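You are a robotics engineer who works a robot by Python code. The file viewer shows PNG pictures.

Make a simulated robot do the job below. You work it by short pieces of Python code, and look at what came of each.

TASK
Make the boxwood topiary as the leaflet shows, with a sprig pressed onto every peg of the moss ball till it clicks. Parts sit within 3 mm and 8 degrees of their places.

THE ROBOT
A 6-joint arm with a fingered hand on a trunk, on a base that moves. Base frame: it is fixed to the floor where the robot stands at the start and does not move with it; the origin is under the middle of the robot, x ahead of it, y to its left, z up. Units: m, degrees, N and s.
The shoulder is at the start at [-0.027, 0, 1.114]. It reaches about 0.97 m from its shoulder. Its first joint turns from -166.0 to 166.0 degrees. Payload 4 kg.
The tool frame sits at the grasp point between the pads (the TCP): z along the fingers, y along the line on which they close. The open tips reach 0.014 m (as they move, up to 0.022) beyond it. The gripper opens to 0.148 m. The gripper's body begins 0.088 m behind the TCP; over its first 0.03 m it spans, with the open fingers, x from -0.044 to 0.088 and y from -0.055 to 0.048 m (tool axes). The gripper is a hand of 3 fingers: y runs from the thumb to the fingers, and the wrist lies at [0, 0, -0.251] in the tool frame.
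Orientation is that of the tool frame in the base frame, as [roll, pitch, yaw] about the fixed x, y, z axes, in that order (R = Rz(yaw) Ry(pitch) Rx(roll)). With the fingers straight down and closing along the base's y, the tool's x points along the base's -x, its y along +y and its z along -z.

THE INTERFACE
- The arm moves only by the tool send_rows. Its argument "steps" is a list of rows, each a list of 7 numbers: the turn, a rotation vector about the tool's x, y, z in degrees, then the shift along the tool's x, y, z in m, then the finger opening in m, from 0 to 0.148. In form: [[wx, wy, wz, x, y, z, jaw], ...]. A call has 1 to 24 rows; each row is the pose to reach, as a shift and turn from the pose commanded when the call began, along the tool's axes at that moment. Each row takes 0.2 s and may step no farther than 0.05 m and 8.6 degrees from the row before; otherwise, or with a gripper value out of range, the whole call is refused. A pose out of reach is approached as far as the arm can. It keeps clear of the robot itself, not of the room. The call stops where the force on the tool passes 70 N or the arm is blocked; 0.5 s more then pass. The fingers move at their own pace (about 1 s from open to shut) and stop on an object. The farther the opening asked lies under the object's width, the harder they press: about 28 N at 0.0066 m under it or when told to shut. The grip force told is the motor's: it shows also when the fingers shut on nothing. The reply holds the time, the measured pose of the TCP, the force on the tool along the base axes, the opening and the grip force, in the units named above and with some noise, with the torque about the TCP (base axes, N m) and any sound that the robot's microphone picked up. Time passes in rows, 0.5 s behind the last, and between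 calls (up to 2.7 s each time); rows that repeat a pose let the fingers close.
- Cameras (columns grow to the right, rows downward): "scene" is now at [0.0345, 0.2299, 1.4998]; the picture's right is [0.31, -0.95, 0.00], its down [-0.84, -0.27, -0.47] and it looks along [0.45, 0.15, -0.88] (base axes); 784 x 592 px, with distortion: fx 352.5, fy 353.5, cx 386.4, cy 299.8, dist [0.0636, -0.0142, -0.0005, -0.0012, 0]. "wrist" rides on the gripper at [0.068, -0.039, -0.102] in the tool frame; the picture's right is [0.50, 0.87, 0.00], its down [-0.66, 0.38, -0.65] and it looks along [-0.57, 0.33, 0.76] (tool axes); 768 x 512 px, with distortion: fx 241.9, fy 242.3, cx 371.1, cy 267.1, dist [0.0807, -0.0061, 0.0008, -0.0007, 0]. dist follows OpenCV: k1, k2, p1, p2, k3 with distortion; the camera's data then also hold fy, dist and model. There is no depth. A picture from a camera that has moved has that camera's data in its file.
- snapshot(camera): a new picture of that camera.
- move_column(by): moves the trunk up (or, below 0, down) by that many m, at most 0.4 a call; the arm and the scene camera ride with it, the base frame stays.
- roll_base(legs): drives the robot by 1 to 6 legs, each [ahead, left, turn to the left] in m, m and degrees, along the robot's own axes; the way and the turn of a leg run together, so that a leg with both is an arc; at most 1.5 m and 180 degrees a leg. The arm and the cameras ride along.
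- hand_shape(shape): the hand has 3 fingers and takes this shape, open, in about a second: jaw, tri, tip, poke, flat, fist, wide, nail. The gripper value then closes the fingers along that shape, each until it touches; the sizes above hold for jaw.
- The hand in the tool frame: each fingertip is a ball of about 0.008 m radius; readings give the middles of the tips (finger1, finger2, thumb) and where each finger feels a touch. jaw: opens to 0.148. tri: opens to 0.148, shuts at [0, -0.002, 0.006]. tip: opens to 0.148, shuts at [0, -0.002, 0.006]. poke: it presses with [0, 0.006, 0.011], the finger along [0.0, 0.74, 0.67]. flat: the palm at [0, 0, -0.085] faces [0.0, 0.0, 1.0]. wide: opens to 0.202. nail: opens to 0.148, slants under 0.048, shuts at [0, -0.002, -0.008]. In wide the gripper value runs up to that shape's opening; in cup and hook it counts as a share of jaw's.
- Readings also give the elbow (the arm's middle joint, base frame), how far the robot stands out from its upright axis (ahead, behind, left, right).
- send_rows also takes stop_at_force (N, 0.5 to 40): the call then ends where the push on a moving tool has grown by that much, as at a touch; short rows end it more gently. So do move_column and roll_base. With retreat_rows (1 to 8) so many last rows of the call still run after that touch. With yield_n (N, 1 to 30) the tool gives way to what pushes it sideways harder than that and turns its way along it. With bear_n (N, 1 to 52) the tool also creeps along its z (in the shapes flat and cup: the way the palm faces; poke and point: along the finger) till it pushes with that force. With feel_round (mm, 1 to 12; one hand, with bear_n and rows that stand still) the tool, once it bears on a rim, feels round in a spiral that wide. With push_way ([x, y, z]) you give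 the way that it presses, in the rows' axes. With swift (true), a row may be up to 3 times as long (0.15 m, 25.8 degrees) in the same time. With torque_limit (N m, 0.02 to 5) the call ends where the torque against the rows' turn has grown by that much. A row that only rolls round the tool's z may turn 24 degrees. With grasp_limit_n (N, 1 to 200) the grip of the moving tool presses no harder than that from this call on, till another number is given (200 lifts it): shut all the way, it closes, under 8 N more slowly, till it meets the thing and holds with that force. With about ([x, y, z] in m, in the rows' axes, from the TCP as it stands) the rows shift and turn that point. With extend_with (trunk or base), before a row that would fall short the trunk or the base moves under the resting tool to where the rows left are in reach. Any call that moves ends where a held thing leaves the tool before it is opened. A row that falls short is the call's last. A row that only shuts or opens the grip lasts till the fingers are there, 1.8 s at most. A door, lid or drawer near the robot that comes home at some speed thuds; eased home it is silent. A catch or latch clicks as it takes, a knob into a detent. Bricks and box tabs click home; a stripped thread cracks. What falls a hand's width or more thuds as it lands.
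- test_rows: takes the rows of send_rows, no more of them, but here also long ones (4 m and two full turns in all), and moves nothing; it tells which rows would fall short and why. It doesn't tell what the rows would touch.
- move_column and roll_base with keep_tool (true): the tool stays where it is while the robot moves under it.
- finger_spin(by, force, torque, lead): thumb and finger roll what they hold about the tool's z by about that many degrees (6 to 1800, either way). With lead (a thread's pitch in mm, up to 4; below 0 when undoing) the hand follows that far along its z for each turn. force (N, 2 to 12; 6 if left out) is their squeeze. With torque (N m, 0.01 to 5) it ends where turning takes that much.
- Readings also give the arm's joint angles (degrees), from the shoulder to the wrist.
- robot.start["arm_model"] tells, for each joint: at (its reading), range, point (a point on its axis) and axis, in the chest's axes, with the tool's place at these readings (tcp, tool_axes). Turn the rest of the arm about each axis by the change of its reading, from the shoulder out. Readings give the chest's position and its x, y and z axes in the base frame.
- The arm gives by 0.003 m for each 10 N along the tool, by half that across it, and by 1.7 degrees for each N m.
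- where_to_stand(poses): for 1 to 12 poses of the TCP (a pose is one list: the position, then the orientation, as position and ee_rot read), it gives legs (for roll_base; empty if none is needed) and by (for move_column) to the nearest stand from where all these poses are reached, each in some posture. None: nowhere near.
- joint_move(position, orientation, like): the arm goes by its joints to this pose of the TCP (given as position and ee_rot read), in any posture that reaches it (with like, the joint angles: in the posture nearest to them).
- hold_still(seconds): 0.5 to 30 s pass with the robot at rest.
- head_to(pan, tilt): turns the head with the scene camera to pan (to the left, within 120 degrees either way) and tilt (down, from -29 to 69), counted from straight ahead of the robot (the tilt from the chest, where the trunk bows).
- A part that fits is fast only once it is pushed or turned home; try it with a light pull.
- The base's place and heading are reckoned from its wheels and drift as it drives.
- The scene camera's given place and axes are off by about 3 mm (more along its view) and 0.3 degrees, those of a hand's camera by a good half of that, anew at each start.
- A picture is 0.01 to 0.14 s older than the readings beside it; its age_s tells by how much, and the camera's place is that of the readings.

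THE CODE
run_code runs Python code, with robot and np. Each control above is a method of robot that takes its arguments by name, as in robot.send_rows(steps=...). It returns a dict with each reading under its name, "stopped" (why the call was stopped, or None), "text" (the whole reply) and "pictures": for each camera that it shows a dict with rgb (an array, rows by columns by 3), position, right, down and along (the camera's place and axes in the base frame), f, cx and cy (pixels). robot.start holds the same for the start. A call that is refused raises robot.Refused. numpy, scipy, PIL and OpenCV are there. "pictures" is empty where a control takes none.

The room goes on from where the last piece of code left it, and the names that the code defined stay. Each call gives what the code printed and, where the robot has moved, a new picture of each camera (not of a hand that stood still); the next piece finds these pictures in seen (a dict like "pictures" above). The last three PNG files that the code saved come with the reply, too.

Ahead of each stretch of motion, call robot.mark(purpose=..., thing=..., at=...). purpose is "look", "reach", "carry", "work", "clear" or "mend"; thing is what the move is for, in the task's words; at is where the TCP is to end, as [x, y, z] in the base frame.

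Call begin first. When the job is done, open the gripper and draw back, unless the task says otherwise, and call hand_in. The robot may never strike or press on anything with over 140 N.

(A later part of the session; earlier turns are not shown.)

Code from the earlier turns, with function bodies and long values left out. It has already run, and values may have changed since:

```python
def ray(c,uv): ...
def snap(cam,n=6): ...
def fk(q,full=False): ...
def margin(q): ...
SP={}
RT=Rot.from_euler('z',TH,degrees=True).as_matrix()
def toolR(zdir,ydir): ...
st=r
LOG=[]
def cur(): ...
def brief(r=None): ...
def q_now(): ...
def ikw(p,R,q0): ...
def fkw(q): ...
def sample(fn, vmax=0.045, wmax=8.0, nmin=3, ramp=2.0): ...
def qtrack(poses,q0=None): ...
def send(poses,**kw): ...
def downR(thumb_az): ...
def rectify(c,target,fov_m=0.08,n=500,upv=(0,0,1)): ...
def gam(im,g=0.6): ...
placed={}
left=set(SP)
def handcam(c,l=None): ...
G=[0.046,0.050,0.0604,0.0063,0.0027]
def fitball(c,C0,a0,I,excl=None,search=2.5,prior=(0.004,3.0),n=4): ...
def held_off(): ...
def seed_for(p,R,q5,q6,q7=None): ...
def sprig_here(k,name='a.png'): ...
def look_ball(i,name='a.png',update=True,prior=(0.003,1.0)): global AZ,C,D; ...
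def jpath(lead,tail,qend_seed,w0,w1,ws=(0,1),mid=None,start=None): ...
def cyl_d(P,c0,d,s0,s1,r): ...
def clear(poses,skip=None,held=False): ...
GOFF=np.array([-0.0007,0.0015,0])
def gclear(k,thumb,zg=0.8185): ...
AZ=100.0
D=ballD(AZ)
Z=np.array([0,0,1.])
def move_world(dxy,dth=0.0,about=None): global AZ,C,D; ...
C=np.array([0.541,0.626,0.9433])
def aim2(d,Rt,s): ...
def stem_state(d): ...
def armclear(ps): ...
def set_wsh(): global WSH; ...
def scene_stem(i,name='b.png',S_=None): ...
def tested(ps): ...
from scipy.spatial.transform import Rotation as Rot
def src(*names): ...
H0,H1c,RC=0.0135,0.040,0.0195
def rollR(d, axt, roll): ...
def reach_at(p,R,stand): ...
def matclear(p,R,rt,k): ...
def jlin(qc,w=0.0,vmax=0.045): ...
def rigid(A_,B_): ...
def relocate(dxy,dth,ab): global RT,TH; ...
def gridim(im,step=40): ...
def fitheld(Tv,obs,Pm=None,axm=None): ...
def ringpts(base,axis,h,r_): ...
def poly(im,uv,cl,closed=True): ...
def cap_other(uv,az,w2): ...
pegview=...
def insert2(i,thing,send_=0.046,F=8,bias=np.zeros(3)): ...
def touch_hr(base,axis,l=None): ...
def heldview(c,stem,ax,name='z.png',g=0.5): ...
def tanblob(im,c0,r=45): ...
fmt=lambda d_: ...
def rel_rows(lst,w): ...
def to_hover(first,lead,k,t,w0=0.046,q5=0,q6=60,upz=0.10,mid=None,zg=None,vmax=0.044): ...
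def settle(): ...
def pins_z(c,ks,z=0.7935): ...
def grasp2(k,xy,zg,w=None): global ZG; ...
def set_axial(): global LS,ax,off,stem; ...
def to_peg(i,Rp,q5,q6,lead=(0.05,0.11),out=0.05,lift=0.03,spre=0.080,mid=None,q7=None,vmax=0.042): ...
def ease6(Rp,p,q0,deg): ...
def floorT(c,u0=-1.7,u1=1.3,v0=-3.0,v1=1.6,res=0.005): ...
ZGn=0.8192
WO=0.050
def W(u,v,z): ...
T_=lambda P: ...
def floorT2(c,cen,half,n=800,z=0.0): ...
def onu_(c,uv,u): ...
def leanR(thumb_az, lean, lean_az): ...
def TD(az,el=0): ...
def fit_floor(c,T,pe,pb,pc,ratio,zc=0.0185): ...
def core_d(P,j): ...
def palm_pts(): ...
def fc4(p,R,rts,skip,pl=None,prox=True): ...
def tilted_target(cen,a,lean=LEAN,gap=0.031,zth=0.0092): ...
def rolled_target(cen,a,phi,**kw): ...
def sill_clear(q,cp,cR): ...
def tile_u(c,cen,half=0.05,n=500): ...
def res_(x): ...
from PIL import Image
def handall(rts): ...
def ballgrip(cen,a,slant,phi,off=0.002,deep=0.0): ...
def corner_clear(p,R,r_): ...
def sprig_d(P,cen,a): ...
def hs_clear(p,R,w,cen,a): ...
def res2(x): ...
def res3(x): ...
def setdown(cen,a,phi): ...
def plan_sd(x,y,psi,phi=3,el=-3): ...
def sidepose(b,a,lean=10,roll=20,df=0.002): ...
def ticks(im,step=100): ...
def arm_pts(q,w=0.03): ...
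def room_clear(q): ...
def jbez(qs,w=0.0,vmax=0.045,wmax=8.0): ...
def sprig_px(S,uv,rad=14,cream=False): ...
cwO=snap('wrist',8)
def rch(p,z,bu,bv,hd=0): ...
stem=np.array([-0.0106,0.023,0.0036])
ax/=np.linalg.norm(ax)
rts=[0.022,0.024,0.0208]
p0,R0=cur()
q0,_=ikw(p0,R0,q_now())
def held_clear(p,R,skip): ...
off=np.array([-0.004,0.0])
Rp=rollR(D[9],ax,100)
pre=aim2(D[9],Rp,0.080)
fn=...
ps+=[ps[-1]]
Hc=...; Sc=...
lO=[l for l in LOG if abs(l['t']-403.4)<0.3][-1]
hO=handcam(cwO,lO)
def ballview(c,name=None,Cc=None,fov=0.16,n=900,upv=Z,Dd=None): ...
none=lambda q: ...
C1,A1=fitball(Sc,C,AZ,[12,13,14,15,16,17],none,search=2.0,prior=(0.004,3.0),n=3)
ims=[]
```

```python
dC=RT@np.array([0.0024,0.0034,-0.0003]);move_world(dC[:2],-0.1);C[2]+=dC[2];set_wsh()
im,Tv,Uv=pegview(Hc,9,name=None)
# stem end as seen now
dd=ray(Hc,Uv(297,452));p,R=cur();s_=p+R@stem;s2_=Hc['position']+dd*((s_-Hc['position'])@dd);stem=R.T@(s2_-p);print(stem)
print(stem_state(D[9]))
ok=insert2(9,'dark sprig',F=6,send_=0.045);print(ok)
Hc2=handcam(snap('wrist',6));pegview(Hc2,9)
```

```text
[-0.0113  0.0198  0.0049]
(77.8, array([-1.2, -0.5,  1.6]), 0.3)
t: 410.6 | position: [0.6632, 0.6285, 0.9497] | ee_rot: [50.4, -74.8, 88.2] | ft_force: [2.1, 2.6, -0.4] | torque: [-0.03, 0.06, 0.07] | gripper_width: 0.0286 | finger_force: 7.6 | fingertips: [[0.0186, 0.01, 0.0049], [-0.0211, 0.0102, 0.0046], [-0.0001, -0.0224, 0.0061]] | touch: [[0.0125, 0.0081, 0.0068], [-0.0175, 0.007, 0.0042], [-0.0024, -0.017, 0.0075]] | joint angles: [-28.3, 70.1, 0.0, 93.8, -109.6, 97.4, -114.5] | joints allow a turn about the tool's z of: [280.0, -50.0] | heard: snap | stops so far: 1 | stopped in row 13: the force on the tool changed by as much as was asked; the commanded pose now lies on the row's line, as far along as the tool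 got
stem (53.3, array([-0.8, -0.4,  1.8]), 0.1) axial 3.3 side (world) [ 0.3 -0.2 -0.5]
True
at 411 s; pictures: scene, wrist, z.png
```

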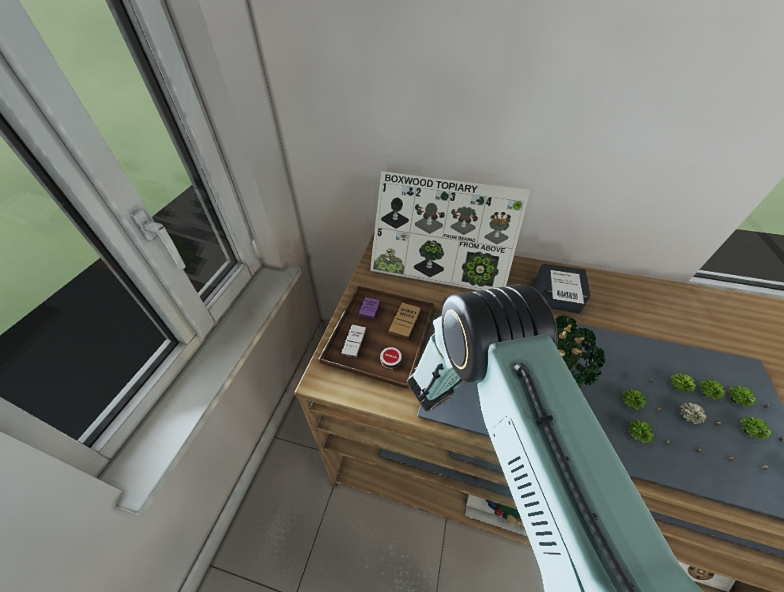

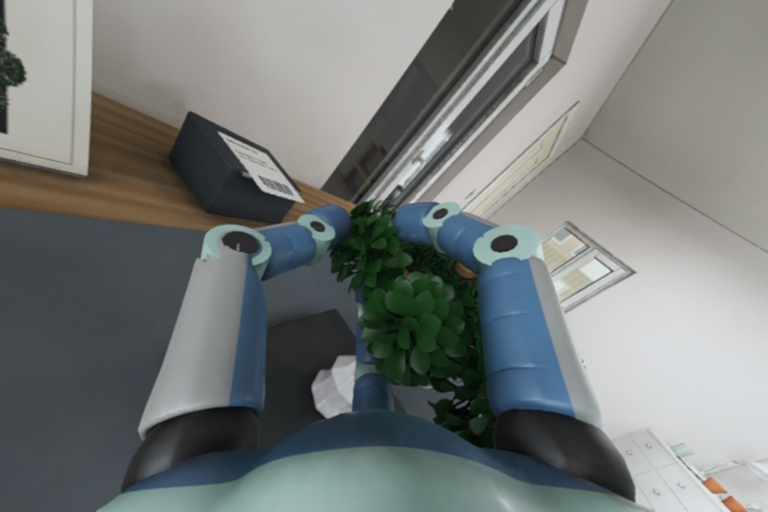

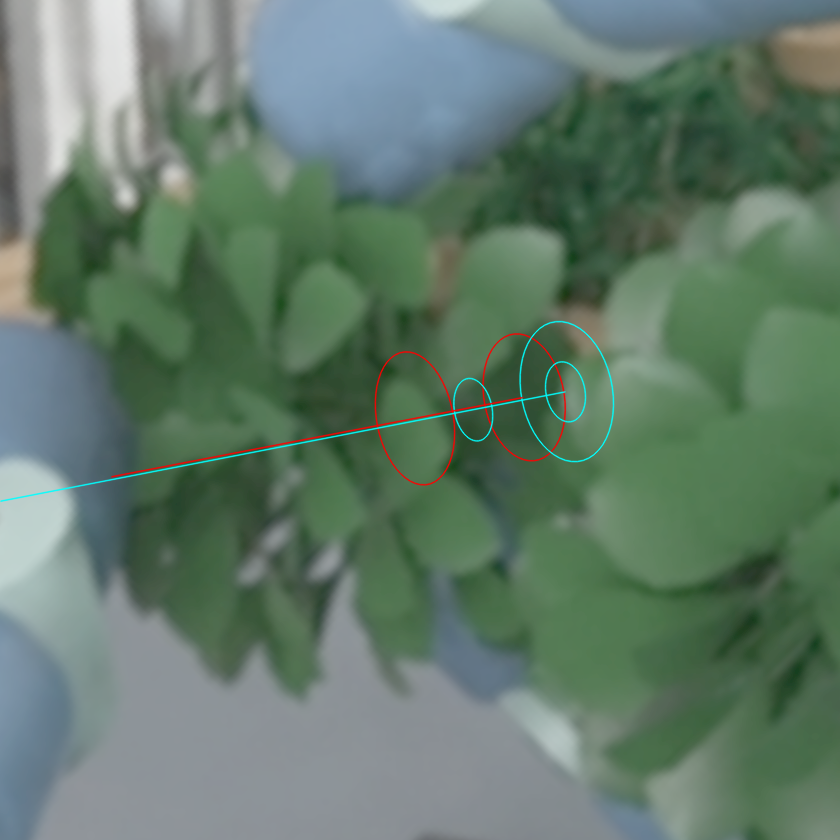

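```python
placed[9]=C+0.073*D[9]
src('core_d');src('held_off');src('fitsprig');print(GOFF,WO,ZGn,RC,H0,H1c)
def upR(i,roll):
    # axial hand on peg i; roll 0: thumb toward the pole
    d=D[i];up=Z-d*(Z@d);up/=np.linalg.norm(up)
    return toolR(-d,-up)@Rot.from_euler('z',roll,degrees=True).as_matrix()
allp={j:C+0.073*D[j] for j in range(17)}
for i in range(10,17):
    print(i,[(roll,fc4(C+(0.05+0.027)*D[i],upR(i,roll),[0.0255]*3,i,allp)[1][0],fc4(C+(0.05+0.027)*D[i],upR(i,roll),[0.0295]*3,i,allp)[1][0]) for roll in(-20,-10,0,10,20,60)],fc4(C+(0.05+0.027)*D[i],upR(i,0),[0.0295]*3,i,allp))
for k in sorted(left): print(k,T_(SP[k]).round(3),[(t,float(gclear(k,t,0.816))) for t in range(0,120,15)])
```

```text
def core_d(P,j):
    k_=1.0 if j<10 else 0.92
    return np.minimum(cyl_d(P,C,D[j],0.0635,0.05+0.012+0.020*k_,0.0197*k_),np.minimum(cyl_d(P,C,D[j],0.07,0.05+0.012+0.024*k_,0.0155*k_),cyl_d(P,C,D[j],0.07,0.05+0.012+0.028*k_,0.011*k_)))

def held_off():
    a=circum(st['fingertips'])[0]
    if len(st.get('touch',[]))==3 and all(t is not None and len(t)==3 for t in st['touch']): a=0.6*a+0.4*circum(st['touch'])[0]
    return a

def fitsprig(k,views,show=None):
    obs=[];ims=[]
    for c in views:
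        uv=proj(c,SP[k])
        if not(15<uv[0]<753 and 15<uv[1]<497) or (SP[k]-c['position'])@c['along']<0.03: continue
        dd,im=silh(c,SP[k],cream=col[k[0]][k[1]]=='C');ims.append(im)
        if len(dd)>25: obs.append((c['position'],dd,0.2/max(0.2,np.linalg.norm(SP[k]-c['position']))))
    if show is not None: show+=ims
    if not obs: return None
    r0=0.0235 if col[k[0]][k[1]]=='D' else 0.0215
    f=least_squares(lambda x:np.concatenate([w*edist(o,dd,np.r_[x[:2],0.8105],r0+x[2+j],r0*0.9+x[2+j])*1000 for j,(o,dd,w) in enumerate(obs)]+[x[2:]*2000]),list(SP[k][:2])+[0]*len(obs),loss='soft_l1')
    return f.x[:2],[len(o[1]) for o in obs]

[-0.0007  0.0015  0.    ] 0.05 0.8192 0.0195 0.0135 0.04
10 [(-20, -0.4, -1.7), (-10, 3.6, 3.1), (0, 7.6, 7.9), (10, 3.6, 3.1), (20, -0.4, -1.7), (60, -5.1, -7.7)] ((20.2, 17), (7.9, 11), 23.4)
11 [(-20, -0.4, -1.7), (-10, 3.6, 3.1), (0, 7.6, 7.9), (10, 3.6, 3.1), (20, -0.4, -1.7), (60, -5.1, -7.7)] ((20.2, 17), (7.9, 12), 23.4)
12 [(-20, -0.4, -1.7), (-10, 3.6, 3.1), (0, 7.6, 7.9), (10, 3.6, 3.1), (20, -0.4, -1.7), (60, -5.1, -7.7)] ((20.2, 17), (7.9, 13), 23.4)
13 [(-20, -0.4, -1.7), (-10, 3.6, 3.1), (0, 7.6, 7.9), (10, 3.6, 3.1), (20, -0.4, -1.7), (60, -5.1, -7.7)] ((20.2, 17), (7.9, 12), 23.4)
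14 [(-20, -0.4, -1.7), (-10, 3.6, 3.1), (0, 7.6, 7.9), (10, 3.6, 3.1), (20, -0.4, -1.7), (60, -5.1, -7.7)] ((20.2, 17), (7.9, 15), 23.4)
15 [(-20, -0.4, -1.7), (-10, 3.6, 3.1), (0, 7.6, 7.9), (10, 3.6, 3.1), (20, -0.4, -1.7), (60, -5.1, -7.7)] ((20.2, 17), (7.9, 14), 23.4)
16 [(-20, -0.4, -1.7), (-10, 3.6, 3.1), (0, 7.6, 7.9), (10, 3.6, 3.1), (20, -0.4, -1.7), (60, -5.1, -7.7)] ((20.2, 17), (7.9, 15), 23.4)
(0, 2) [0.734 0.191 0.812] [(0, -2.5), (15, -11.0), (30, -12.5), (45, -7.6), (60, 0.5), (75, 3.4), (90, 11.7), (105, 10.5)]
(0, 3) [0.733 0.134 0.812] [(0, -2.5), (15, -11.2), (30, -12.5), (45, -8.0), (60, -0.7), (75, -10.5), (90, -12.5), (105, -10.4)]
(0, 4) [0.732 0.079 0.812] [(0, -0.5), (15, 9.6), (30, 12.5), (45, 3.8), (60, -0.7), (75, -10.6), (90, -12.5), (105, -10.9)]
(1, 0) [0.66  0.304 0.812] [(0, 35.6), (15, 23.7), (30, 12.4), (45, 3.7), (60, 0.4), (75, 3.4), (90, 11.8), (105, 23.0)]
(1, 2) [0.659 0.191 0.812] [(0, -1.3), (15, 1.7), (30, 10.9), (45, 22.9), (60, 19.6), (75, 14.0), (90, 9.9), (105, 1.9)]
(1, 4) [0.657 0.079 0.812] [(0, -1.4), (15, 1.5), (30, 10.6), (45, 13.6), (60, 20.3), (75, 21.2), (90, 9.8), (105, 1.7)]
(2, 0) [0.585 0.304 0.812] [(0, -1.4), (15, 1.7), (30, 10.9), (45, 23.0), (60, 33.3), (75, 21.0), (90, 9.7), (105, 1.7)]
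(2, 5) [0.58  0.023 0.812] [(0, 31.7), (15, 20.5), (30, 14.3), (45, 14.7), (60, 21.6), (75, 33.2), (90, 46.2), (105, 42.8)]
at 411 s; pictures: none, as the robot has not moved
```

```python
ZGn=0.816
def choose(k,i,qprev,zg=0.816,minc=8,q56=None):
    out=[]
    for t in range(0,360,5):
        c_=gclear(k,t,zg)
        if c_<minc: continue
        Rg=downR(t);tg=np.r_[SP[k][:2],zg];qg=seed_for(tg,Rg,0,70);qg,e=ikw(tg,Rg,qg)
        if e>1e-3 or margin(qg).min()<10 or qg[4]<0: continue
        for roll in((0,120,240) if i<17 else (0,)):
            Rp=upR(i,roll) if i<17 else Rg;pp=C+0.085*D[i]
            key=(i,roll if i<17 else t)
            if key not in _qc:
                best=None
                for q5 in(-90,0,90):
                    q=seed_for(pp,Rp,q5,60);q,e=ikw(pp,Rp,q)
                    if e<1e-3 and q[4]>0 and abs(q[3])<170 and (best is None or margin(q).min()>margin(best).min()): best=q
                _qc[key]=best
            qp=_qc[key]
            if qp is None or margin(qp)[[0,1,3,4,5]].min()<4: continue
            Ra=Rot.from_matrix(fkw(qprev)[1].T@Rg).magnitude();Rb_=Rot.from_matrix(Rg.T@Rp).magnitude()
            cost=max(np.abs(qg-qprev).max(),np.degrees(Ra))+max(np.abs(qg-qp).max(),np.degrees(Rb_))-1.5*min(c_,16)
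            out.append((round(cost),t,float(c_),roll,qg.round(),qp.round()))
    return sorted(out,key=lambda o:o[0])
_qc={}
for k in((2,0),(1,0)):
    for o in choose(k,10,q_now())[:4]: print(k,o)
```

```text
(2, 0) (176, 145, 10.0, 120, array([23., 52., 95.,  3., 29., 10.]), array([-21.,  54.,  63., -36.,  88.,  76.]))
(2, 0) (178, 150, 13.5, 120, array([23., 52., 95.,  3., 29.,  5.]), array([-21.,  54.,  63., -36.,  88.,  76.]))
(2, 0) (182, 155, 17.4, 120, array([23., 52., 95.,  3., 29., -0.]), array([-21.,  54.,  63., -36.,  88.,  76.]))
(2, 0) (183, 315, 23.1, 240, array([  23.,   52.,   95.,    3.,   29., -160.]), array([ -21.,   54.,   63.,  -36.,   88., -164.]))
(1, 0) (166, 130, 27.4, 120, array([20., 59., 77.,  2., 40., 28.]), array([-21.,  54.,  63., -36.,  88.,  76.]))
(1, 0) (166, 135, 23.1, 120, array([20., 59., 77.,  2., 40., 23.]), array([-21.,  54.,  63., -36.,  88.,  76.]))
(1, 0) (166, 140, 19.0, 120, array([20., 59., 77.,  2., 40., 18.]), array([-21.,  54.,  63., -36.,  88.,  76.]))
(1, 0) (168, 145, 14.9, 120, array([20., 59., 77.,  2., 40., 13.]), array([-21.,  54.,  63., -36.,  88.,  76.]))
at 411 s; pictures: none, as the robot has not moved
```

```python
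p0,R0=cur();d=D[9];bk=-R0[:,2]
first=[(p0+0.001*d,R0,0.036),(p0+0.0025*d,R0,0.043),(p0+0.003*d+0.003*bk,R0,0.044),(p0+0.005*d+0.012*bk,R0,0.046),(p0+0.010*d+0.026*bk,R0,0.046)]
def light_core(P,j): return core_d(P,j)
for p,R,w in first: print(fc4(p,R,[w/2+0.008]*3,9),hs_clear(p,R,w,C+0.0735*d,d))
def evalps(ps,k=None,i=None,show=True):
    Q=qtrack(ps);AC=armclear(ps);cl=clear(ps,skip=k)
    rows=[]
    for (p,R,w),q,a,c_ in zip(ps,Q,AC,cl):
        f=fc4(p,R,[max(w,0.035)/2+0.008]*3,i);rows.append([f[0][0],f[1][0],f[2],c_[2],c_[3],*a,margin(q[:6]).min(),q[6]])
    rows=np.array(rows)
    if show:
        for (p,R,w),q,r_ in zip(ps,Q,rows): print(T_(p).round(3),q[:6].round().astype(int),r_.round().astype(int))
    return rows,Q
ps=to_hover(first,[0.03*bk+0.03*d+0.01*Z,0.04*bk+0.03*d+0.16*Z],(1,0),135,mid=C+0.24*Z+RT@[-0.02,-0.08,0],upz=0.13)
print(len(ps));rows,Q=evalps(ps,(1,0))
```

```text
((14.2, 0), (6.6, 0), 2.6) [3.3, -2.3, 4.3]
((15.7, 0), (7.7, 0), 2.7) [6.7, -1.5, 9.2]
((15.9, 0), (6.1, 0), 3.5) [6.9, -2.0, 10.2]
((15.5, 0), (2.7, 0), 7.5) [8.6, -3.6, 14.0]
((14.7, 0), (0.3, 0), 18.0) [13.7, 1.5, 22.2]
42
[0.694 0.577 0.95 ] [ -28   70   93 -110   97 -115] [  0  -2   3 247  65 212 119  18  18   0]
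[0.695 0.578 0.95 ] [ -28   70   93 -110   97 -115] [  3  -2   3 247  65 212 120  18  18   0]
[0.693 0.58  0.949] [ -29   70   93 -109   97 -115] [  3  -2   4 249  64 215 122  17  18   0]
[0.688 0.588 0.948] [ -30   71   93 -108   98 -115] [  6  -4   8 255  63 222 131  16  17   0]
[0.681 0.602 0.946] [ -32   71   92 -107   98 -115] [ 15   0  18 266  61 234 146  14  17   0]
[0.68  0.615 0.955] [ -33   70   92 -105   98 -117] [ 14  -8  29 282  71 245 158  24  17   0]
[0.676 0.62  0.986] [ -34   65   94 -101   97 -115] [ 20  -5  36 300 109 260 171  62  18   0]
[0.672 0.612 1.009] [ -34   61   94  -97   95 -112] [ 29   5  38 308 143 268 173  96  20   0]
[0.67  0.602 1.024] [ -34   58   94  -93   94 -107] [ 26  12  39 312 162 274 174 122  21   0]
[0.668 0.591 1.035] [ -33   56   94  -90   92 -103] [ 25  17  39 314 173 278 175 145  23   0]
[0.666 0.58  1.043] [-32  54  94 -86  91 -99] [ 25  22  40 313 181 281 175 167  24   0]
[0.664 0.57  1.05 ] [-31  52  93 -83  90 -95] [ 26  27  40 311 189 282 174 186  25   0]
[0.663 0.559 1.055] [-30  50  92 -80  88 -91] [ 28  32  40 309 197 281 173 205  27   0]
[0.661 0.549 1.059] [-29  49  91 -76  87 -86] [ 30  37  40 306 204 281 173 223  28   0]
[0.66  0.538 1.061] [-27  47  91 -73  86 -82] [ 33  44  41 303 212 280 171 239  29   0]
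[0.659 0.528 1.063] [-26  46  90 -70  84 -78] [ 33  52  42 300 219 277 170 255  31   0]
[0.658 0.518 1.065] [-24  45  89 -67  83 -74] [ 33  61  44 295 226 274 169 270  32   0]
[0.657 0.507 1.065] [-23  44  88 -64  81 -69] [ 34  66  46 288 233 269 168 284  34   0]
[0.657 0.497 1.065] [-21  43  87 -61  80 -65] [ 37  72  48 281 239 265 167 297  35   0]
[0.656 0.487 1.064] [-19  42  87 -58  79 -61] [ 41  76  51 274 246 261 166 309  36   0]
[0.655 0.477 1.063] [-17  41  86 -55  77 -57] [ 47  74  55 268 247 258 164 319  38   0]
[0.655 0.467 1.06 ] [-15  40  85 -52  76 -52] [ 51  72  59 261 248 256 163 329  39   0]
[0.654 0.458 1.058] [-13  40  85 -49  75 -48] [ 48  71  57 254 245 255 162 337  40   0]
[0.654 0.448 1.054] [-11  39  84 -46  73 -44] [ 46  67  55 247 240 255 162 344  42   0]
[0.654 0.438 1.051] [ -9  39  84 -42  72 -40] [ 44  61  54 240 235 255 161 350  43   0]
[0.654 0.428 1.046] [ -7  39  83 -39  70 -35] [ 43  55  53 233 230 255 160 354  45   0]
[0.654 0.419 1.041] [ -5  39  83 -36  69 -31] [ 41  49  52 226 225 255 160 357  46   0]
[0.653 0.409 1.035] [ -3  39  82 -33  68 -27] [ 40  43  51 218 219 255 159 359  47   0]
[0.653 0.4   1.029] [  0  39  82 -30  66 -23] [ 39  38  51 211 213 254 159 359  49   0]
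[0.654 0.391 1.022] [  2  39  82 -27  65 -18] [ 39  34  52 203 207 254 158 358  50   0]
[0.654 0.381 1.014] [  4  40  81 -24  63 -14] [ 41  33  55 192 200 254 158 355  52   0]
[0.654 0.372 1.006] [  6  40  81 -21  61 -10] [ 44  34  59 181 193 255 158 351  54   0]
[0.654 0.363 0.996] [  8  41  81 -18  60  -5] [ 51  36  65 169 185 251 157 346  55   0]
[0.655 0.354 0.986] [ 10  42  81 -15  58  -1] [ 61  41  73 156 176 240 156 339  57   0]
[0.655 0.345 0.974] [ 12  43  81 -12  56   3] [ 71  48  80 143 166 230 155 330  59   0]
[0.656 0.337 0.961] [14 44 81 -9 55  7] [ 63  56  76 129 154 220 154 318  60   0]
[0.657 0.328 0.946] [16 45 80 -6 53 12] [ 58  62  72 114 140 209 151 305  62   0]
[0.657 0.32  0.928] [17 47 80 -4 50 16] [ 56  50  71  96 124 199 147 288  65   0]
[0.659 0.312 0.905] [19 49 80 -1 48 20] [ 59  41  70  74 102 191 141 265  67   0]
[0.659 0.306 0.875] [20 52 79  2 45 23] [ 56  33  70  50  73 185 128 236  66   0]
[0.66  0.305 0.858] [20 54 79  2 43 24] [ 52  27  67  38  56 183 118 219  64   0]
[0.66  0.305 0.858] [20 54 79  2 43 24] [ 52  27  67  38  56 183 118 219  64   0]
at 411 s; pictures: none, as the robot has not moved
```

```python
def prot(qa,qb,n=8):
    Rs=[fk(qa+(qb-qa)*s)[1] for s in np.linspace(0,1,n+1)]
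    return sum(np.degrees(Rot.from_matrix(a.T@b).magnitude()) for a,b in zip(Rs,Rs[1:]))
def qpeg(i,roll):
    key=(i,roll)
    if key not in _qc:
        Rp=upR(i,roll);pp=C+0.09*D[i];best=None
        for q5 in(-90,0,90):
            q=seed_for(pp,Rp,q5,60);q,e=ikw(pp,Rp,q)
            if e<1e-3 and q[4]>0 and abs(q[3])<170 and (best is None or margin(q).min()>margin(best).min()): best=q
        _qc[key]=best
    return _qc[key]
def choose(k,i,qprev,zg=0.816,minc=8):
    out=[]
    for t in range(0,360,5):
        c_=gclear(k,t,zg)
        if c_<minc: continue
        Rg=downR(t);tg=np.r_[SP[k][:2],zg];qg=seed_for(tg,Rg,0,50);qg,e=ikw(tg,Rg,qg)
        if e>1e-3 or margin(qg).min()<10 or qg[4]<0: continue
        for roll in(0,120,240):
            qp=qpeg(i,roll)
            if qp is None or margin(qp)[[0,1,3,4,5]].min()<4: continue
            a,b=prot(qprev,qg),prot(qg,qp)
            out.append((round(a+b-1.5*min(c_,16)),round(a),round(b),t,float(c_),roll,qg.round().tolist(),qp.round().tolist()))
    return sorted(out,key=lambda o:o[0])
_qc={}
for i in range(10,15): print(i,[None if qpeg(i,r_) is None else qpeg(i,r_).round().tolist() for r_ in(0,120,240)])
for k in((2,0),(1,0)):
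    o=choose(k,10,q_now())
    for x in o[:3]+[x for x in o if x[5]!=o[0][5]][:2]: print(k,x)
```

```text
10 [[-21.0, 54.0, 63.0, -36.0, 89.0, -44.0], [-21.0, 54.0, 63.0, -36.0, 89.0, 76.0], [-21.0, 54.0, 63.0, -36.0, 89.0, -164.0]]
11 [[-25.0, 30.0, 115.0, -71.0, 48.0, -45.0], [-25.0, 30.0, 115.0, -71.0, 48.0, 75.0], [-25.0, 30.0, 115.0, -71.0, 48.0, -165.0]]
12 [None, None, None]
13 [[24.0, 29.0, 117.0, 74.0, 46.0, 44.0], [24.0, 29.0, 117.0, 74.0, 46.0, 164.0], [24.0, 29.0, 117.0, 74.0, 46.0, -76.0]]
14 [[21.0, 53.0, 66.0, 37.0, 86.0, 45.0], [21.0, 53.0, 66.0, 37.0, 86.0, 165.0], [21.0, 53.0, 66.0, 37.0, 86.0, -75.0]]
(2, 0) (203, 168, 59, 280, 19.1, 0, [23.0, 52.0, 95.0, 3.0, 29.0, -125.0], [-21.0, 54.0, 63.0, -36.0, 89.0, -44.0])
(2, 0) (203, 166, 61, 285, 23.0, 0, [23.0, 52.0, 95.0, 3.0, 29.0, -130.0], [-21.0, 54.0, 63.0, -36.0, 89.0, -44.0])
(2, 0) (204, 170, 57, 275, 15.3, 0, [23.0, 52.0, 95.0, 3.0, 29.0, -120.0], [-21.0, 54.0, 63.0, -36.0, 89.0, -44.0])
(2, 0) (208, 155, 77, 315, 23.1, 240, [23.0, 52.0, 95.0, 3.0, 29.0, -160.0], [-21.0, 54.0, 63.0, -36.0, 89.0, -164.0])
(2, 0) (214, 157, 81, 310, 27.4, 240, [23.0, 52.0, 95.0, 3.0, 29.0, -155.0], [-21.0, 54.0, 63.0, -36.0, 89.0, -164.0])
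(1, 0) (201, 174, 51, 260, 17.1, 0, [20.0, 59.0, 77.0, 2.0, 40.0, -102.0], [-21.0, 54.0, 63.0, -36.0, 89.0, -44.0])
(1, 0) (204, 177, 51, 255, 21.0, 0, [20.0, 59.0, 77.0, 2.0, 40.0, -97.0], [-21.0, 54.0, 63.0, -36.0, 89.0, -44.0])
(1, 0) (204, 171, 52, 265, 13.3, 0, [20.0, 59.0, 77.0, 2.0, 40.0, -107.0], [-21.0, 54.0, 63.0, -36.0, 89.0, -44.0])
(1, 0) (267, 169, 113, 270, 9.7, 240, [20.0, 59.0, 77.0, 2.0, 40.0, -112.0], [-21.0, 54.0, 63.0, -36.0, 89.0, -164.0])
(1, 0) (269, 171, 118, 265, 13.3, 240, [20.0, 59.0, 77.0, 2.0, 40.0, -107.0], [-21.0, 54.0, 63.0, -36.0, 89.0, -164.0])
at 411 s; pictures: none, as the robot has not moved
```

```python
p0,R0=cur();d=D[9];dn=R0@np.array([-0.965,-0.264,0.0])
first=[(p0+0.001*d,R0,0.037),(p0+0.002*d+0.002*dn,R0,0.047),(p0+0.004*d+0.005*dn,R0,0.056),(p0+0.006*d+0.0075*dn,R0,0.058),(p0+0.014*d+0.008*dn,R0,0.058),(p0+0.028*d+0.008*dn,R0,0.058)]
print(dn,hs_clear(p0,R0,0.0305,C+0.0735*d,d))
for p,R,w in first: print(fc4(p,R,[w/2+0.008]*3,9),hs_clear(p,R,w,C+0.0735*d,d))
ps=to_hover(first,[0.06*d,0.06*d+0.15*Z],(1,0),255,w0=0.058,q6=45,mid=C+0.27*Z+RT@[0,-0.11,0],upz=0.15)
print(len(ps));rows,Q=evalps(ps[5:],(1,0))
```

```text
[ 0.1664 -0.062  -0.9846] [0.7, -3.2, 0.6]
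((14.4, 0), (6.9, 0), 2.4) [3.8, -2.0, 4.8]
((17.4, 10), (10.4, 0), 2.0) [6.6, 0.8, 10.7]
((18.5, 10), (14.3, 0), 3.5) [7.9, 4.1, 17.3]
((20.5, 10), (13.0, 0), 6.2) [6.4, 5.1, 20.6]
((28.4, 10), (14.6, 0), 13.5) [5.9, 2.2, 28.5]
((33.5, 0), (19.2, 0), 26.4) [10.8, 1.9, 42.4]
32
[0.712 0.598 0.943] [ -29   73   87 -109   96 -119] [ 18   2  26 267  58 206 127  11  19   0]
[0.721 0.61  0.949] [ -30   73   84 -109   96 -122] [ 25   2  40 282  64 208 134  17  19   0]
[0.729 0.616 0.98 ] [ -31   69   83 -106   94 -125] [ 29   3  46 302 102 215 144  55  21   0]
[0.727 0.601 1.015] [ -30   63   85  -99   91 -126] [ 30   7  43 310 156 225 149 109  24   0]
[0.722 0.583 1.036] [ -29   58   85  -94   89 -125] [ 32  16  42 312 181 232 152 150  26   0]
[0.717 0.565 1.05 ] [ -28   55   85  -88   87 -124] [ 29  29  43 312 196 239 155 184  28   0]
[0.712 0.548 1.06 ] [ -27   52   85  -83   85 -123] [ 30  41  44 308 207 245 157 214  30   0]
[0.707 0.531 1.067] [ -25   50   84  -78   83 -122] [ 34  51  46 302 217 250 160 242  32   0]
[0.703 0.515 1.072] [ -23   47   84  -73   81 -121] [ 38  59  48 297 224 256 162 266  34   0]
[0.698 0.499 1.074] [ -21   45   83  -68   80 -119] [ 41  66  50 291 231 262 164 289  35   0]
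[0.694 0.483 1.075] [ -18   44   82  -63   78 -118] [ 42  72  52 284 237 266 165 309  37   0]
[0.69  0.468 1.074] [ -16   42   82  -58   76 -116] [ 44  72  55 277 241 269 167 327  39   0]
[0.686 0.453 1.072] [ -13   41   81  -53   74 -115] [ 47  69  57 270 244 269 168 341  41   0]
[0.682 0.438 1.068] [ -10   40   81  -49   72 -113] [ 52  66  61 262 242 267 170 353  43   0]
[0.679 0.423 1.063] [  -7   40   80  -44   70 -112] [ 53  63  64 253 239 264 170 363  45   0]
[0.676 0.409 1.055] [  -4   39   80  -39   69 -110] [ 56  60  69 242 234 260 171 368  46   0]
[0.673 0.395 1.047] [  -1   39   80  -34   67 -109] [ 61  58  74 228 228 255 172 371  48   0]
[0.67  0.381 1.036] [   2   39   80  -29   64 -107] [ 66  58  80 213 220 249 172 370  51   0]
[0.667 0.368 1.024] [   5   40   79  -24   62 -106] [ 74  59  86 197 210 242 171 366  53   0]
[0.665 0.355 1.009] [   8   40   79  -20   60 -104] [ 83  62  94 179 198 234 170 358  55   0]
[0.663 0.342 0.992] [  11   42   80  -15   58 -102] [ 92  66 104 160 183 225 168 346  57   0]
[0.661 0.33  0.971] [  14   43   80  -10   55 -101] [ 97  71 113 138 165 214 164 328  60   0]
[0.66  0.318 0.945] [ 17  46  80  -5  52 -99] [ 96  70 112 112 140 203 158 304  63   0]
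[0.659 0.308 0.908] [ 19  49  79  -1  48 -97] [ 96  69 113  78 105 192 146 269  67   0]
[0.659 0.303 0.875] [ 20  52  79   2  45 -97] [101  74 118  49  73 186 130 236  66   0]
[0.659 0.302 0.858] [ 20  54  79   2  43 -97] [104  78 121  37  56 185 120 219  64   0]
[0.659 0.302 0.858] [ 20  54  79   2  43 -97] [104  78 121  37  56 185 120 219  64   0]
at 411 s; pictures: none, as the robot has not moved
```

```python
first[-1]=(p0+0.032*d+0.009*dn,R0,0.058);first[-2]=(p0+0.015*d+0.009*dn,R0,0.058)
ps=to_hover(first,[0.08*d-0.004*Z,0.07*d+0.15*Z],(1,0),255,w0=0.058,q6=45,mid=C+0.26*Z+RT@[0,-0.11,0],upz=0.15)
rows,Q=evalps(ps[5:],(1,0),show=False);print(len(ps),rows[:6,1],rows.min(0).round())
def run(ps,marks):
    # marks: [(first row, purpose, thing, at)]
    cuts=[m[0] for m in marks]+[len(ps)]
    for m,a,b in zip(marks,cuts,cuts[1:]):
        robot.mark(purpose=m[1],thing=m[2],at=[float(v) for v in (m[3] if len(m)>3 else ps[b-1][0])])
        n=int(np.ceil((b-a)/24));e=np.linspace(a,b,n+1).round().astype(int)
        for u_,v_ in zip(e,e[1:]):
            send(ps[u_:v_])
            if st['stopped'] or 'short' in st['text']: brief();return False
    brief();return True
if rows[:,1].min()>2.5 and tested(ps[:24]):
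    run(ps,[(0,'clear','dark sprig on peg'),(9,'reach','light-green sprig',np.r_[SP[(1,0)][:2],0.816])])
    print(settle());xy,Hs=sprig_here((1,0));print(pins_z(Hs,[k for k in SP if k not in left]).keys())
```

```text
32 [ 2.7  7.5 15.1 16.1 20.7 29.1] [ 21.   3.  30.  37.  56. 185. 120.  10.  19.   0.]
every row is in reach
t: 417.7 | position: [0.646, 0.3547, 0.8561] | ee_rot: [179.7, 0.2, 168.6] | ft_force: [0.8, -0.7, -0.6] | torque: [0.05, 0.01, 0.01] | gripper_width: 0.0509 | finger_force: 0.1 | fingertips: [[0.0287, 0.0164, 0.006], [-0.0292, 0.0168, 0.0057], [0.0007, -0.034, 0.0058]] | joint angles: [20.4, 54.2, 0.0, 79.1, 2.5, 42.7, -96.9] | joints allow a turn about the tool's z of: [270.0, -70.0] | stops so far: 1
[1.8 0.6 1.1]
(1, 0) moved [-0.4  0.2] [90]
dict_keys([(0, 0), (0, 1), (1, 1), (1, 3), (2, 1)])
at 418 s; pictures: scene, wrist, a.png
```

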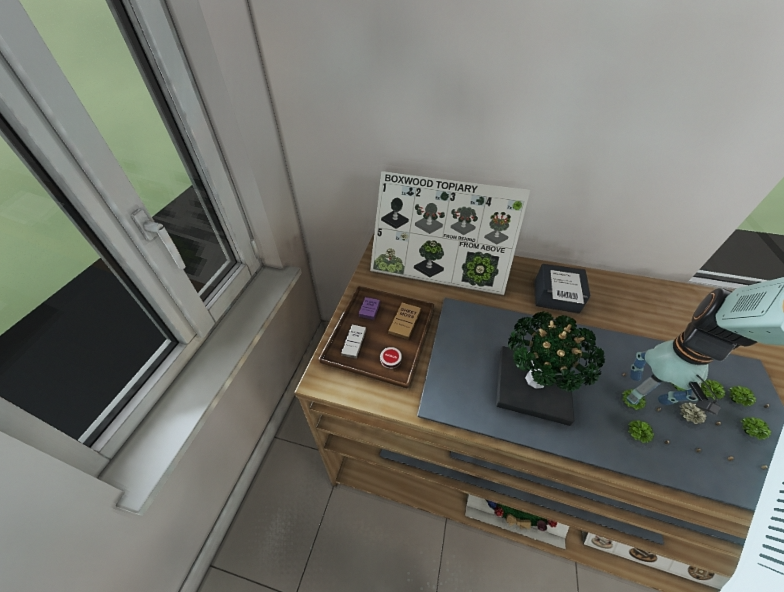

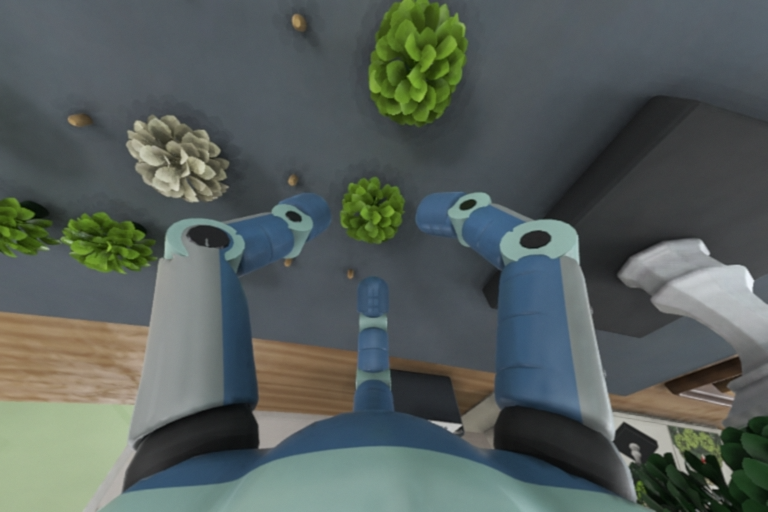

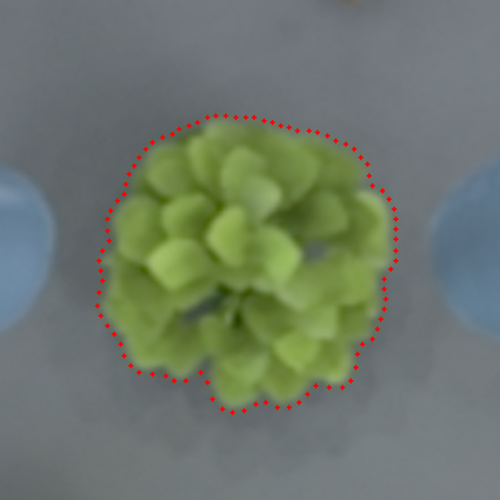

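```python
S=snap('scene',8);ballview(S,'b.png',fov=0.22)
grasp2((1,0),xy,0.8158);set_axial();p,R=cur();touch_hr(np.r_[xy,0.7889],Z);print(stem)
```

```text
t: 420.1 | position: [0.6475, 0.352, 0.8174] | ee_rot: [-179.7, 0.1, 168.7] | ft_force: [-0.3, -0.8, 0.0] | torque: [0.03, 0.0, -0.03] | gripper_width: 0.031 | finger_force: 4.2 | fingertips: [[0.0208, 0.0121, 0.0049], [-0.0216, 0.0131, 0.0057], [0.0001, -0.0212, 0.0053]] | touch: [[0.0157, 0.0092, 0.0044], [-0.0174, 0.0098, 0.006], [0.0002, -0.0149, 0.0066]] | joint angles: [20.2, 58.8, 0.0, 77.1, 1.9, 40.2, -96.5] | joints allow a turn about the tool's z of: [270.0, -70.0] | stops so far: 1
off [-0.0008  0.0026] (array([-0.0006,  0.0023]), np.float64(0.023556627432254295)) (array([-0.001 ,  0.0029]), np.float64(0.01782528059692216)) settle [ 1.2  1.  -0.4]
   touch h,r 24.0 16.6  tip h,r 23.5 22.4
   touch h,r 22.5 19.1  tip h,r 22.8 24.2
   touch h,r 22.0 17.8  tip h,r 23.3 24.1
[-0.0008  0.0026  0.0285]
at 420 s; pictures: scene, wrist, b.png
```

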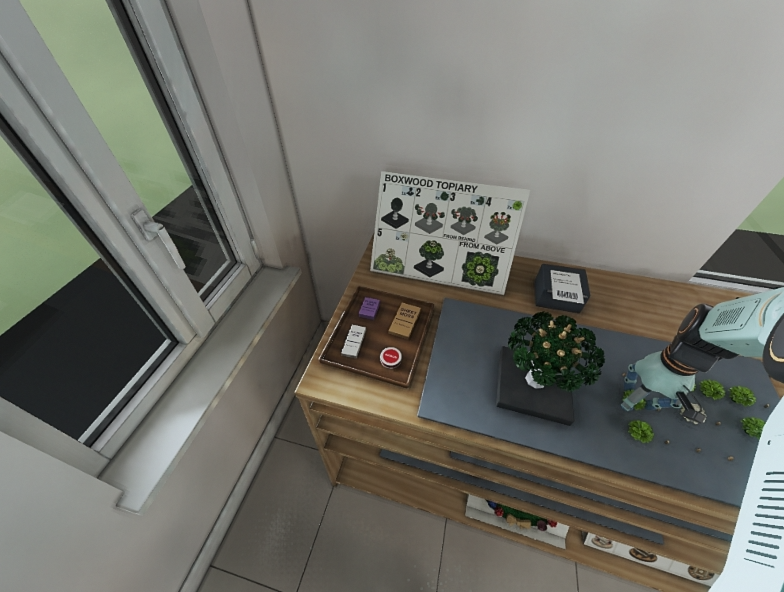

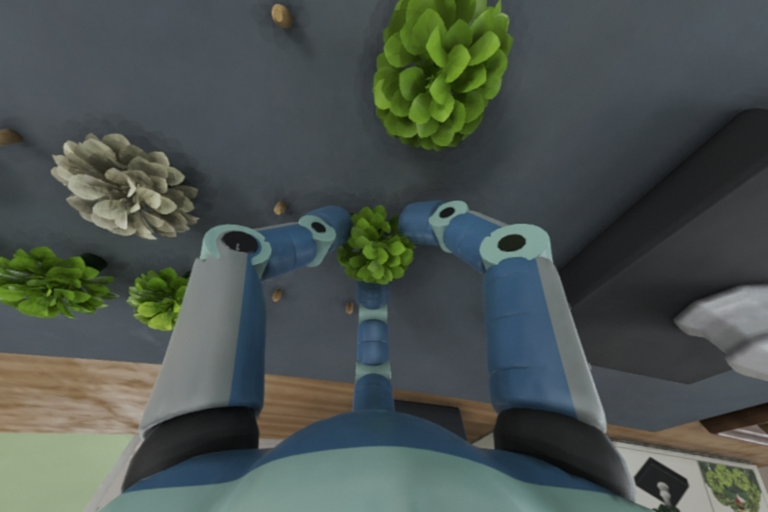

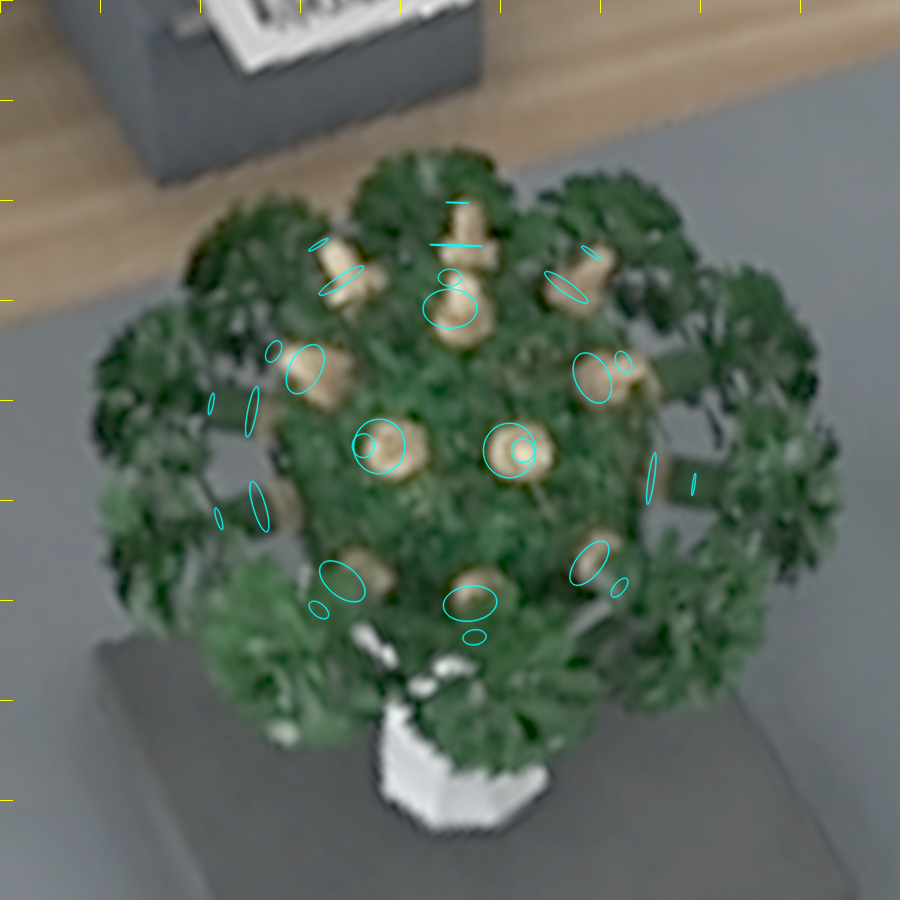

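```python
LS=0.027;stem=np.r_[off,LS]
def hclear(ps,i):
    out=[]
    for p,R,w in ps:
        c_=p+R@(stem+0.022*ax);s_=p+R@(stem+0.004*ax);P=np.array([c_,s_]);r_=np.array([0.019,0.007])
        a=min([(core_d(P,j)-r_).min() for j in placed]+[(cyl_d(P,C,D[j],0.04,0.0604,0.0063)-r_).min() for j in range(18) if j!=i and j not in placed])
        b=min([(cyl_d(P,np.r_[SP[k][:2],0],Z,0.80,0.826,0.019)-r_).min() for k in left]+[1])
        out.append([a,b])
    return np.array(out)*1000
def carry_to(i,roll,mid=None,lead=(0.06,0.16),out=0.06,lift=0.04,spre=0.076,Rp=None,qs=None,go=True,thing='light-green sprig'):
    Rp=upR(i,roll) if Rp is None else Rp;qs=qpeg(i,roll) if qs is None else qs
    ps=to_peg(i,Rp,qs[3],qs[4],lead=lead,out=out,lift=lift,spre=spre,mid=mid,q7=qs[5])
    rows,Q=evalps(ps,None,i,show=False);hc_=hclear(ps,i)
    print(len(ps),'hand',rows[2:].min(0).round(),'held',hc_[:,0].round(),hc_[:,1].min().round(),Q[-1].round(),'step',np.abs(np.diff(Q[:,:6],axis=0)).max().round())
    return ps,min(rows[2:,:3].min(),hc_[:,0].min())
ps,m_=carry_to(10,0,mid=C+0.24*Z+RT@[0,-0.10,0])
if m_>8 and tested(ps[:24]):
    run(ps,[(0,'carry','light-green sprig to its peg')]);print(settle(),held_off())
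    Hc=look_ball(10,prior=(0.003,0.5));pegview(Hc,10)
```

```text
17 hand [ 43.  33.  46.  39.  43. 184. 112. 206.  22.   0.] held [150. 143. 135. 118.  95.  76.  60.  53.  54.  58.  57.  51.  49.  50.  41.  31.  31.] 38.0 [-21.  54.  61. -36.  90. -45.   0.] step 7.0
every row is in reach
t: 424.0 | position: [0.634, 0.6344, 1.0199] | ee_rot: [-136.2, -0.2, 170.2] | ft_force: [-0.3, 0.1, 0.9] | torque: [0.01, -0.05, 0.02] | gripper_width: 0.0296 | finger_force: 6.1 | fingertips: [[0.0208, 0.0121, 0.0049], [-0.0211, 0.0126, 0.0053], [0.0001, -0.0212, 0.0053]] | touch: [[0.0158, 0.0096, 0.0046], [-0.0168, 0.0104, 0.0063], [-0.0001, -0.0158, 0.006]] | joint angles: [-21.5, 54.2, 0.0, 61.2, -35.7, 90.3, -45.2] | joints allow a turn about the tool's z of: [210.0, -120.0] | stops so far: 1
[0.8 1.6 0.2] [-0.0004  0.0022]
ball [ 0.6222  0.5645  0.9451 92.942 ] rms 0.43 {10: 6, 11: 34, 12: 53, 13: 56, 14: 30, 15: 11, 16: 0, 17: 34}
ball [ 0.6222  0.5644  0.9451 92.9202] rms 0.36 {10: 5, 11: 35, 12: 55, 13: 55, 14: 29, 15: 12, 16: 0, 17: 33}
dC [-0.8 -0.1  3. ] dAZ -0.05
at 424 s; pictures: scene, wrist, a.png, z.png
```

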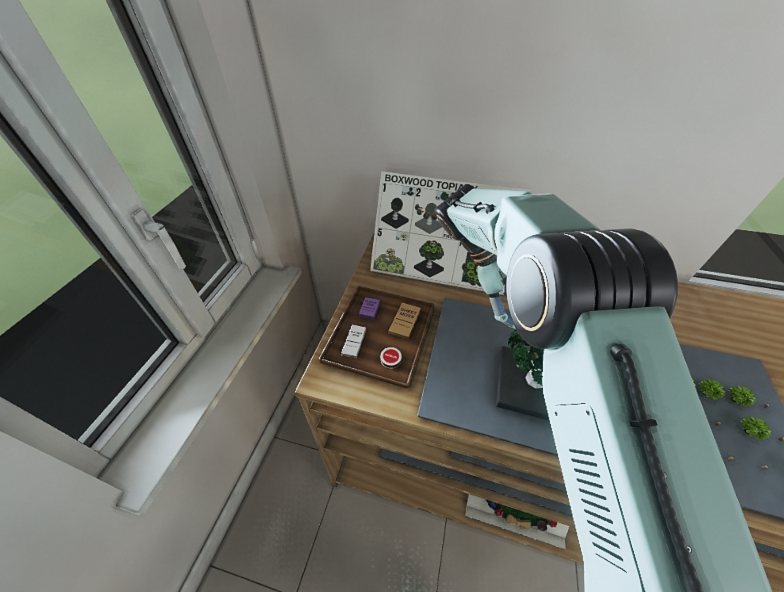

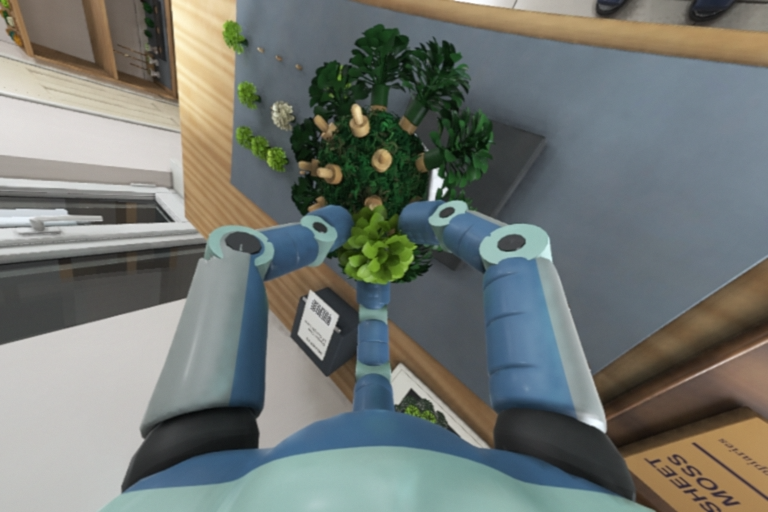

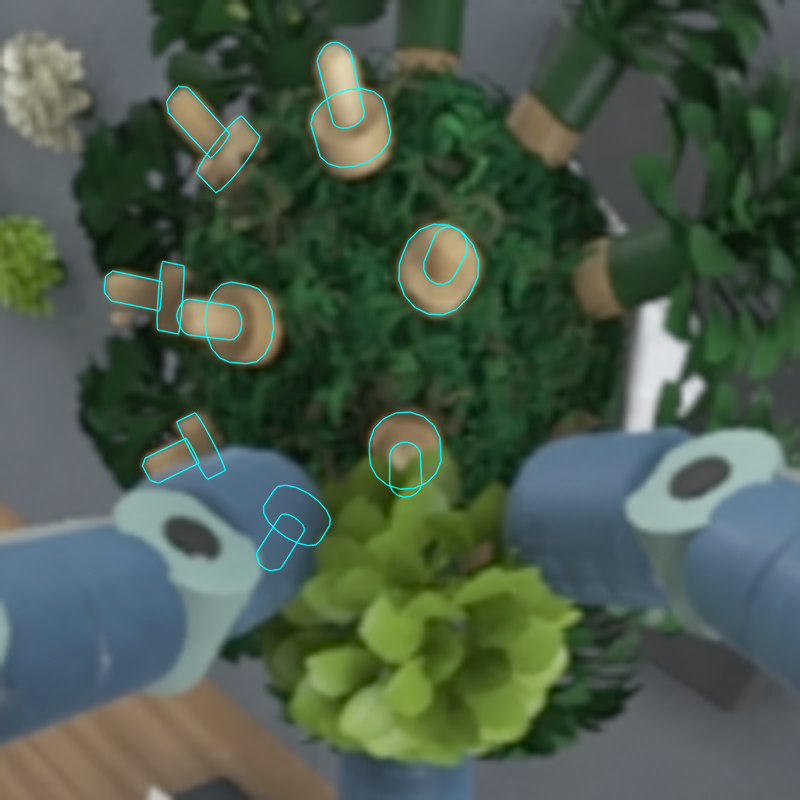

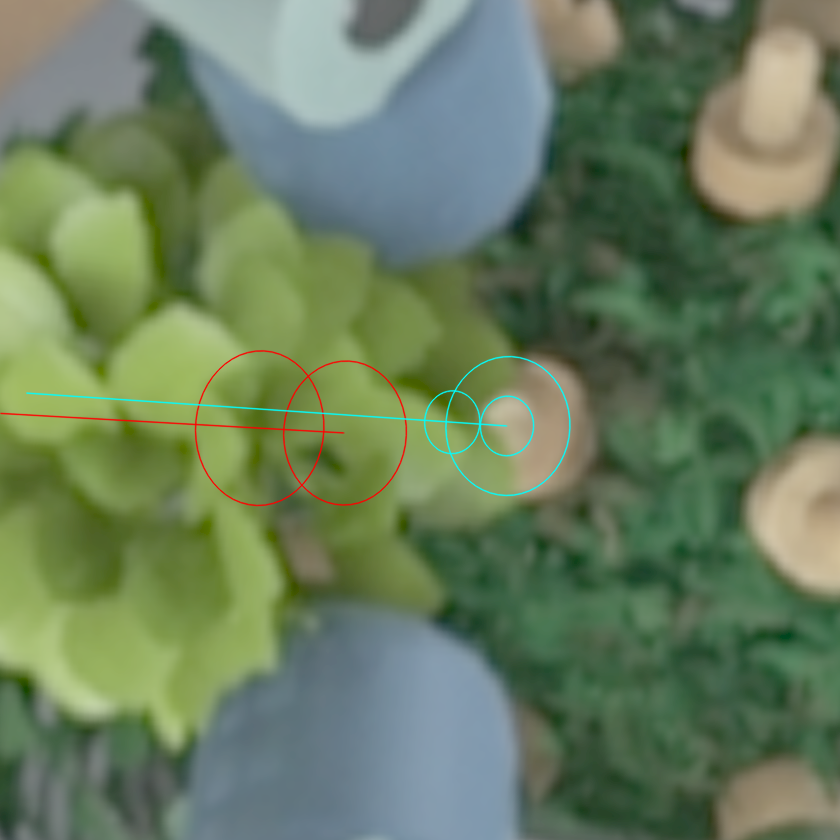

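```python
off=0.5*(off+held_off());stem=np.r_[off,LS];print(stem_state(D[10]))
ok=insert2(10,'light-green sprig',F=7,send_=0.045);print(ok)
```

```text
(76.1, array([-0. ,  1.6,  0. ]), 0.2)
t: 427.6 | position: [0.6313, 0.6156, 1.0015] | ee_rot: [-136.0, -0.1, 169.9] | ft_force: [1.6, 2.1, 2.0] | torque: [0.01, 0.01, 0.01] | gripper_width: 0.0292 | finger_force: 5.9 | fingertips: [[0.0201, 0.0125, 0.0047], [-0.0221, 0.0133, 0.0053], [0.0, -0.0206, 0.0048]] | touch: [[0.0147, 0.009, 0.0046], [-0.017, 0.0098, 0.0059], [0.0007, -0.0137, 0.0065]] | joint angles: [-20.0, 53.8, 0.0, 65.1, -36.4, 86.8, -43.8] | joints allow a turn about the tool's z of: [210.0, -120.0] | heard: snap | stops so far: 1 | stopped in row 16: the force on the tool changed by as much as was asked; the commanded pose now lies on the row's line, as far along as the tool got
stem (49.7, array([-0.6,  0.6, -0. ]), 0.1) axial 3.1 side (world) [ 1.2  0.  -0.2]
True
at 428 s; pictures: scene, wrist
```

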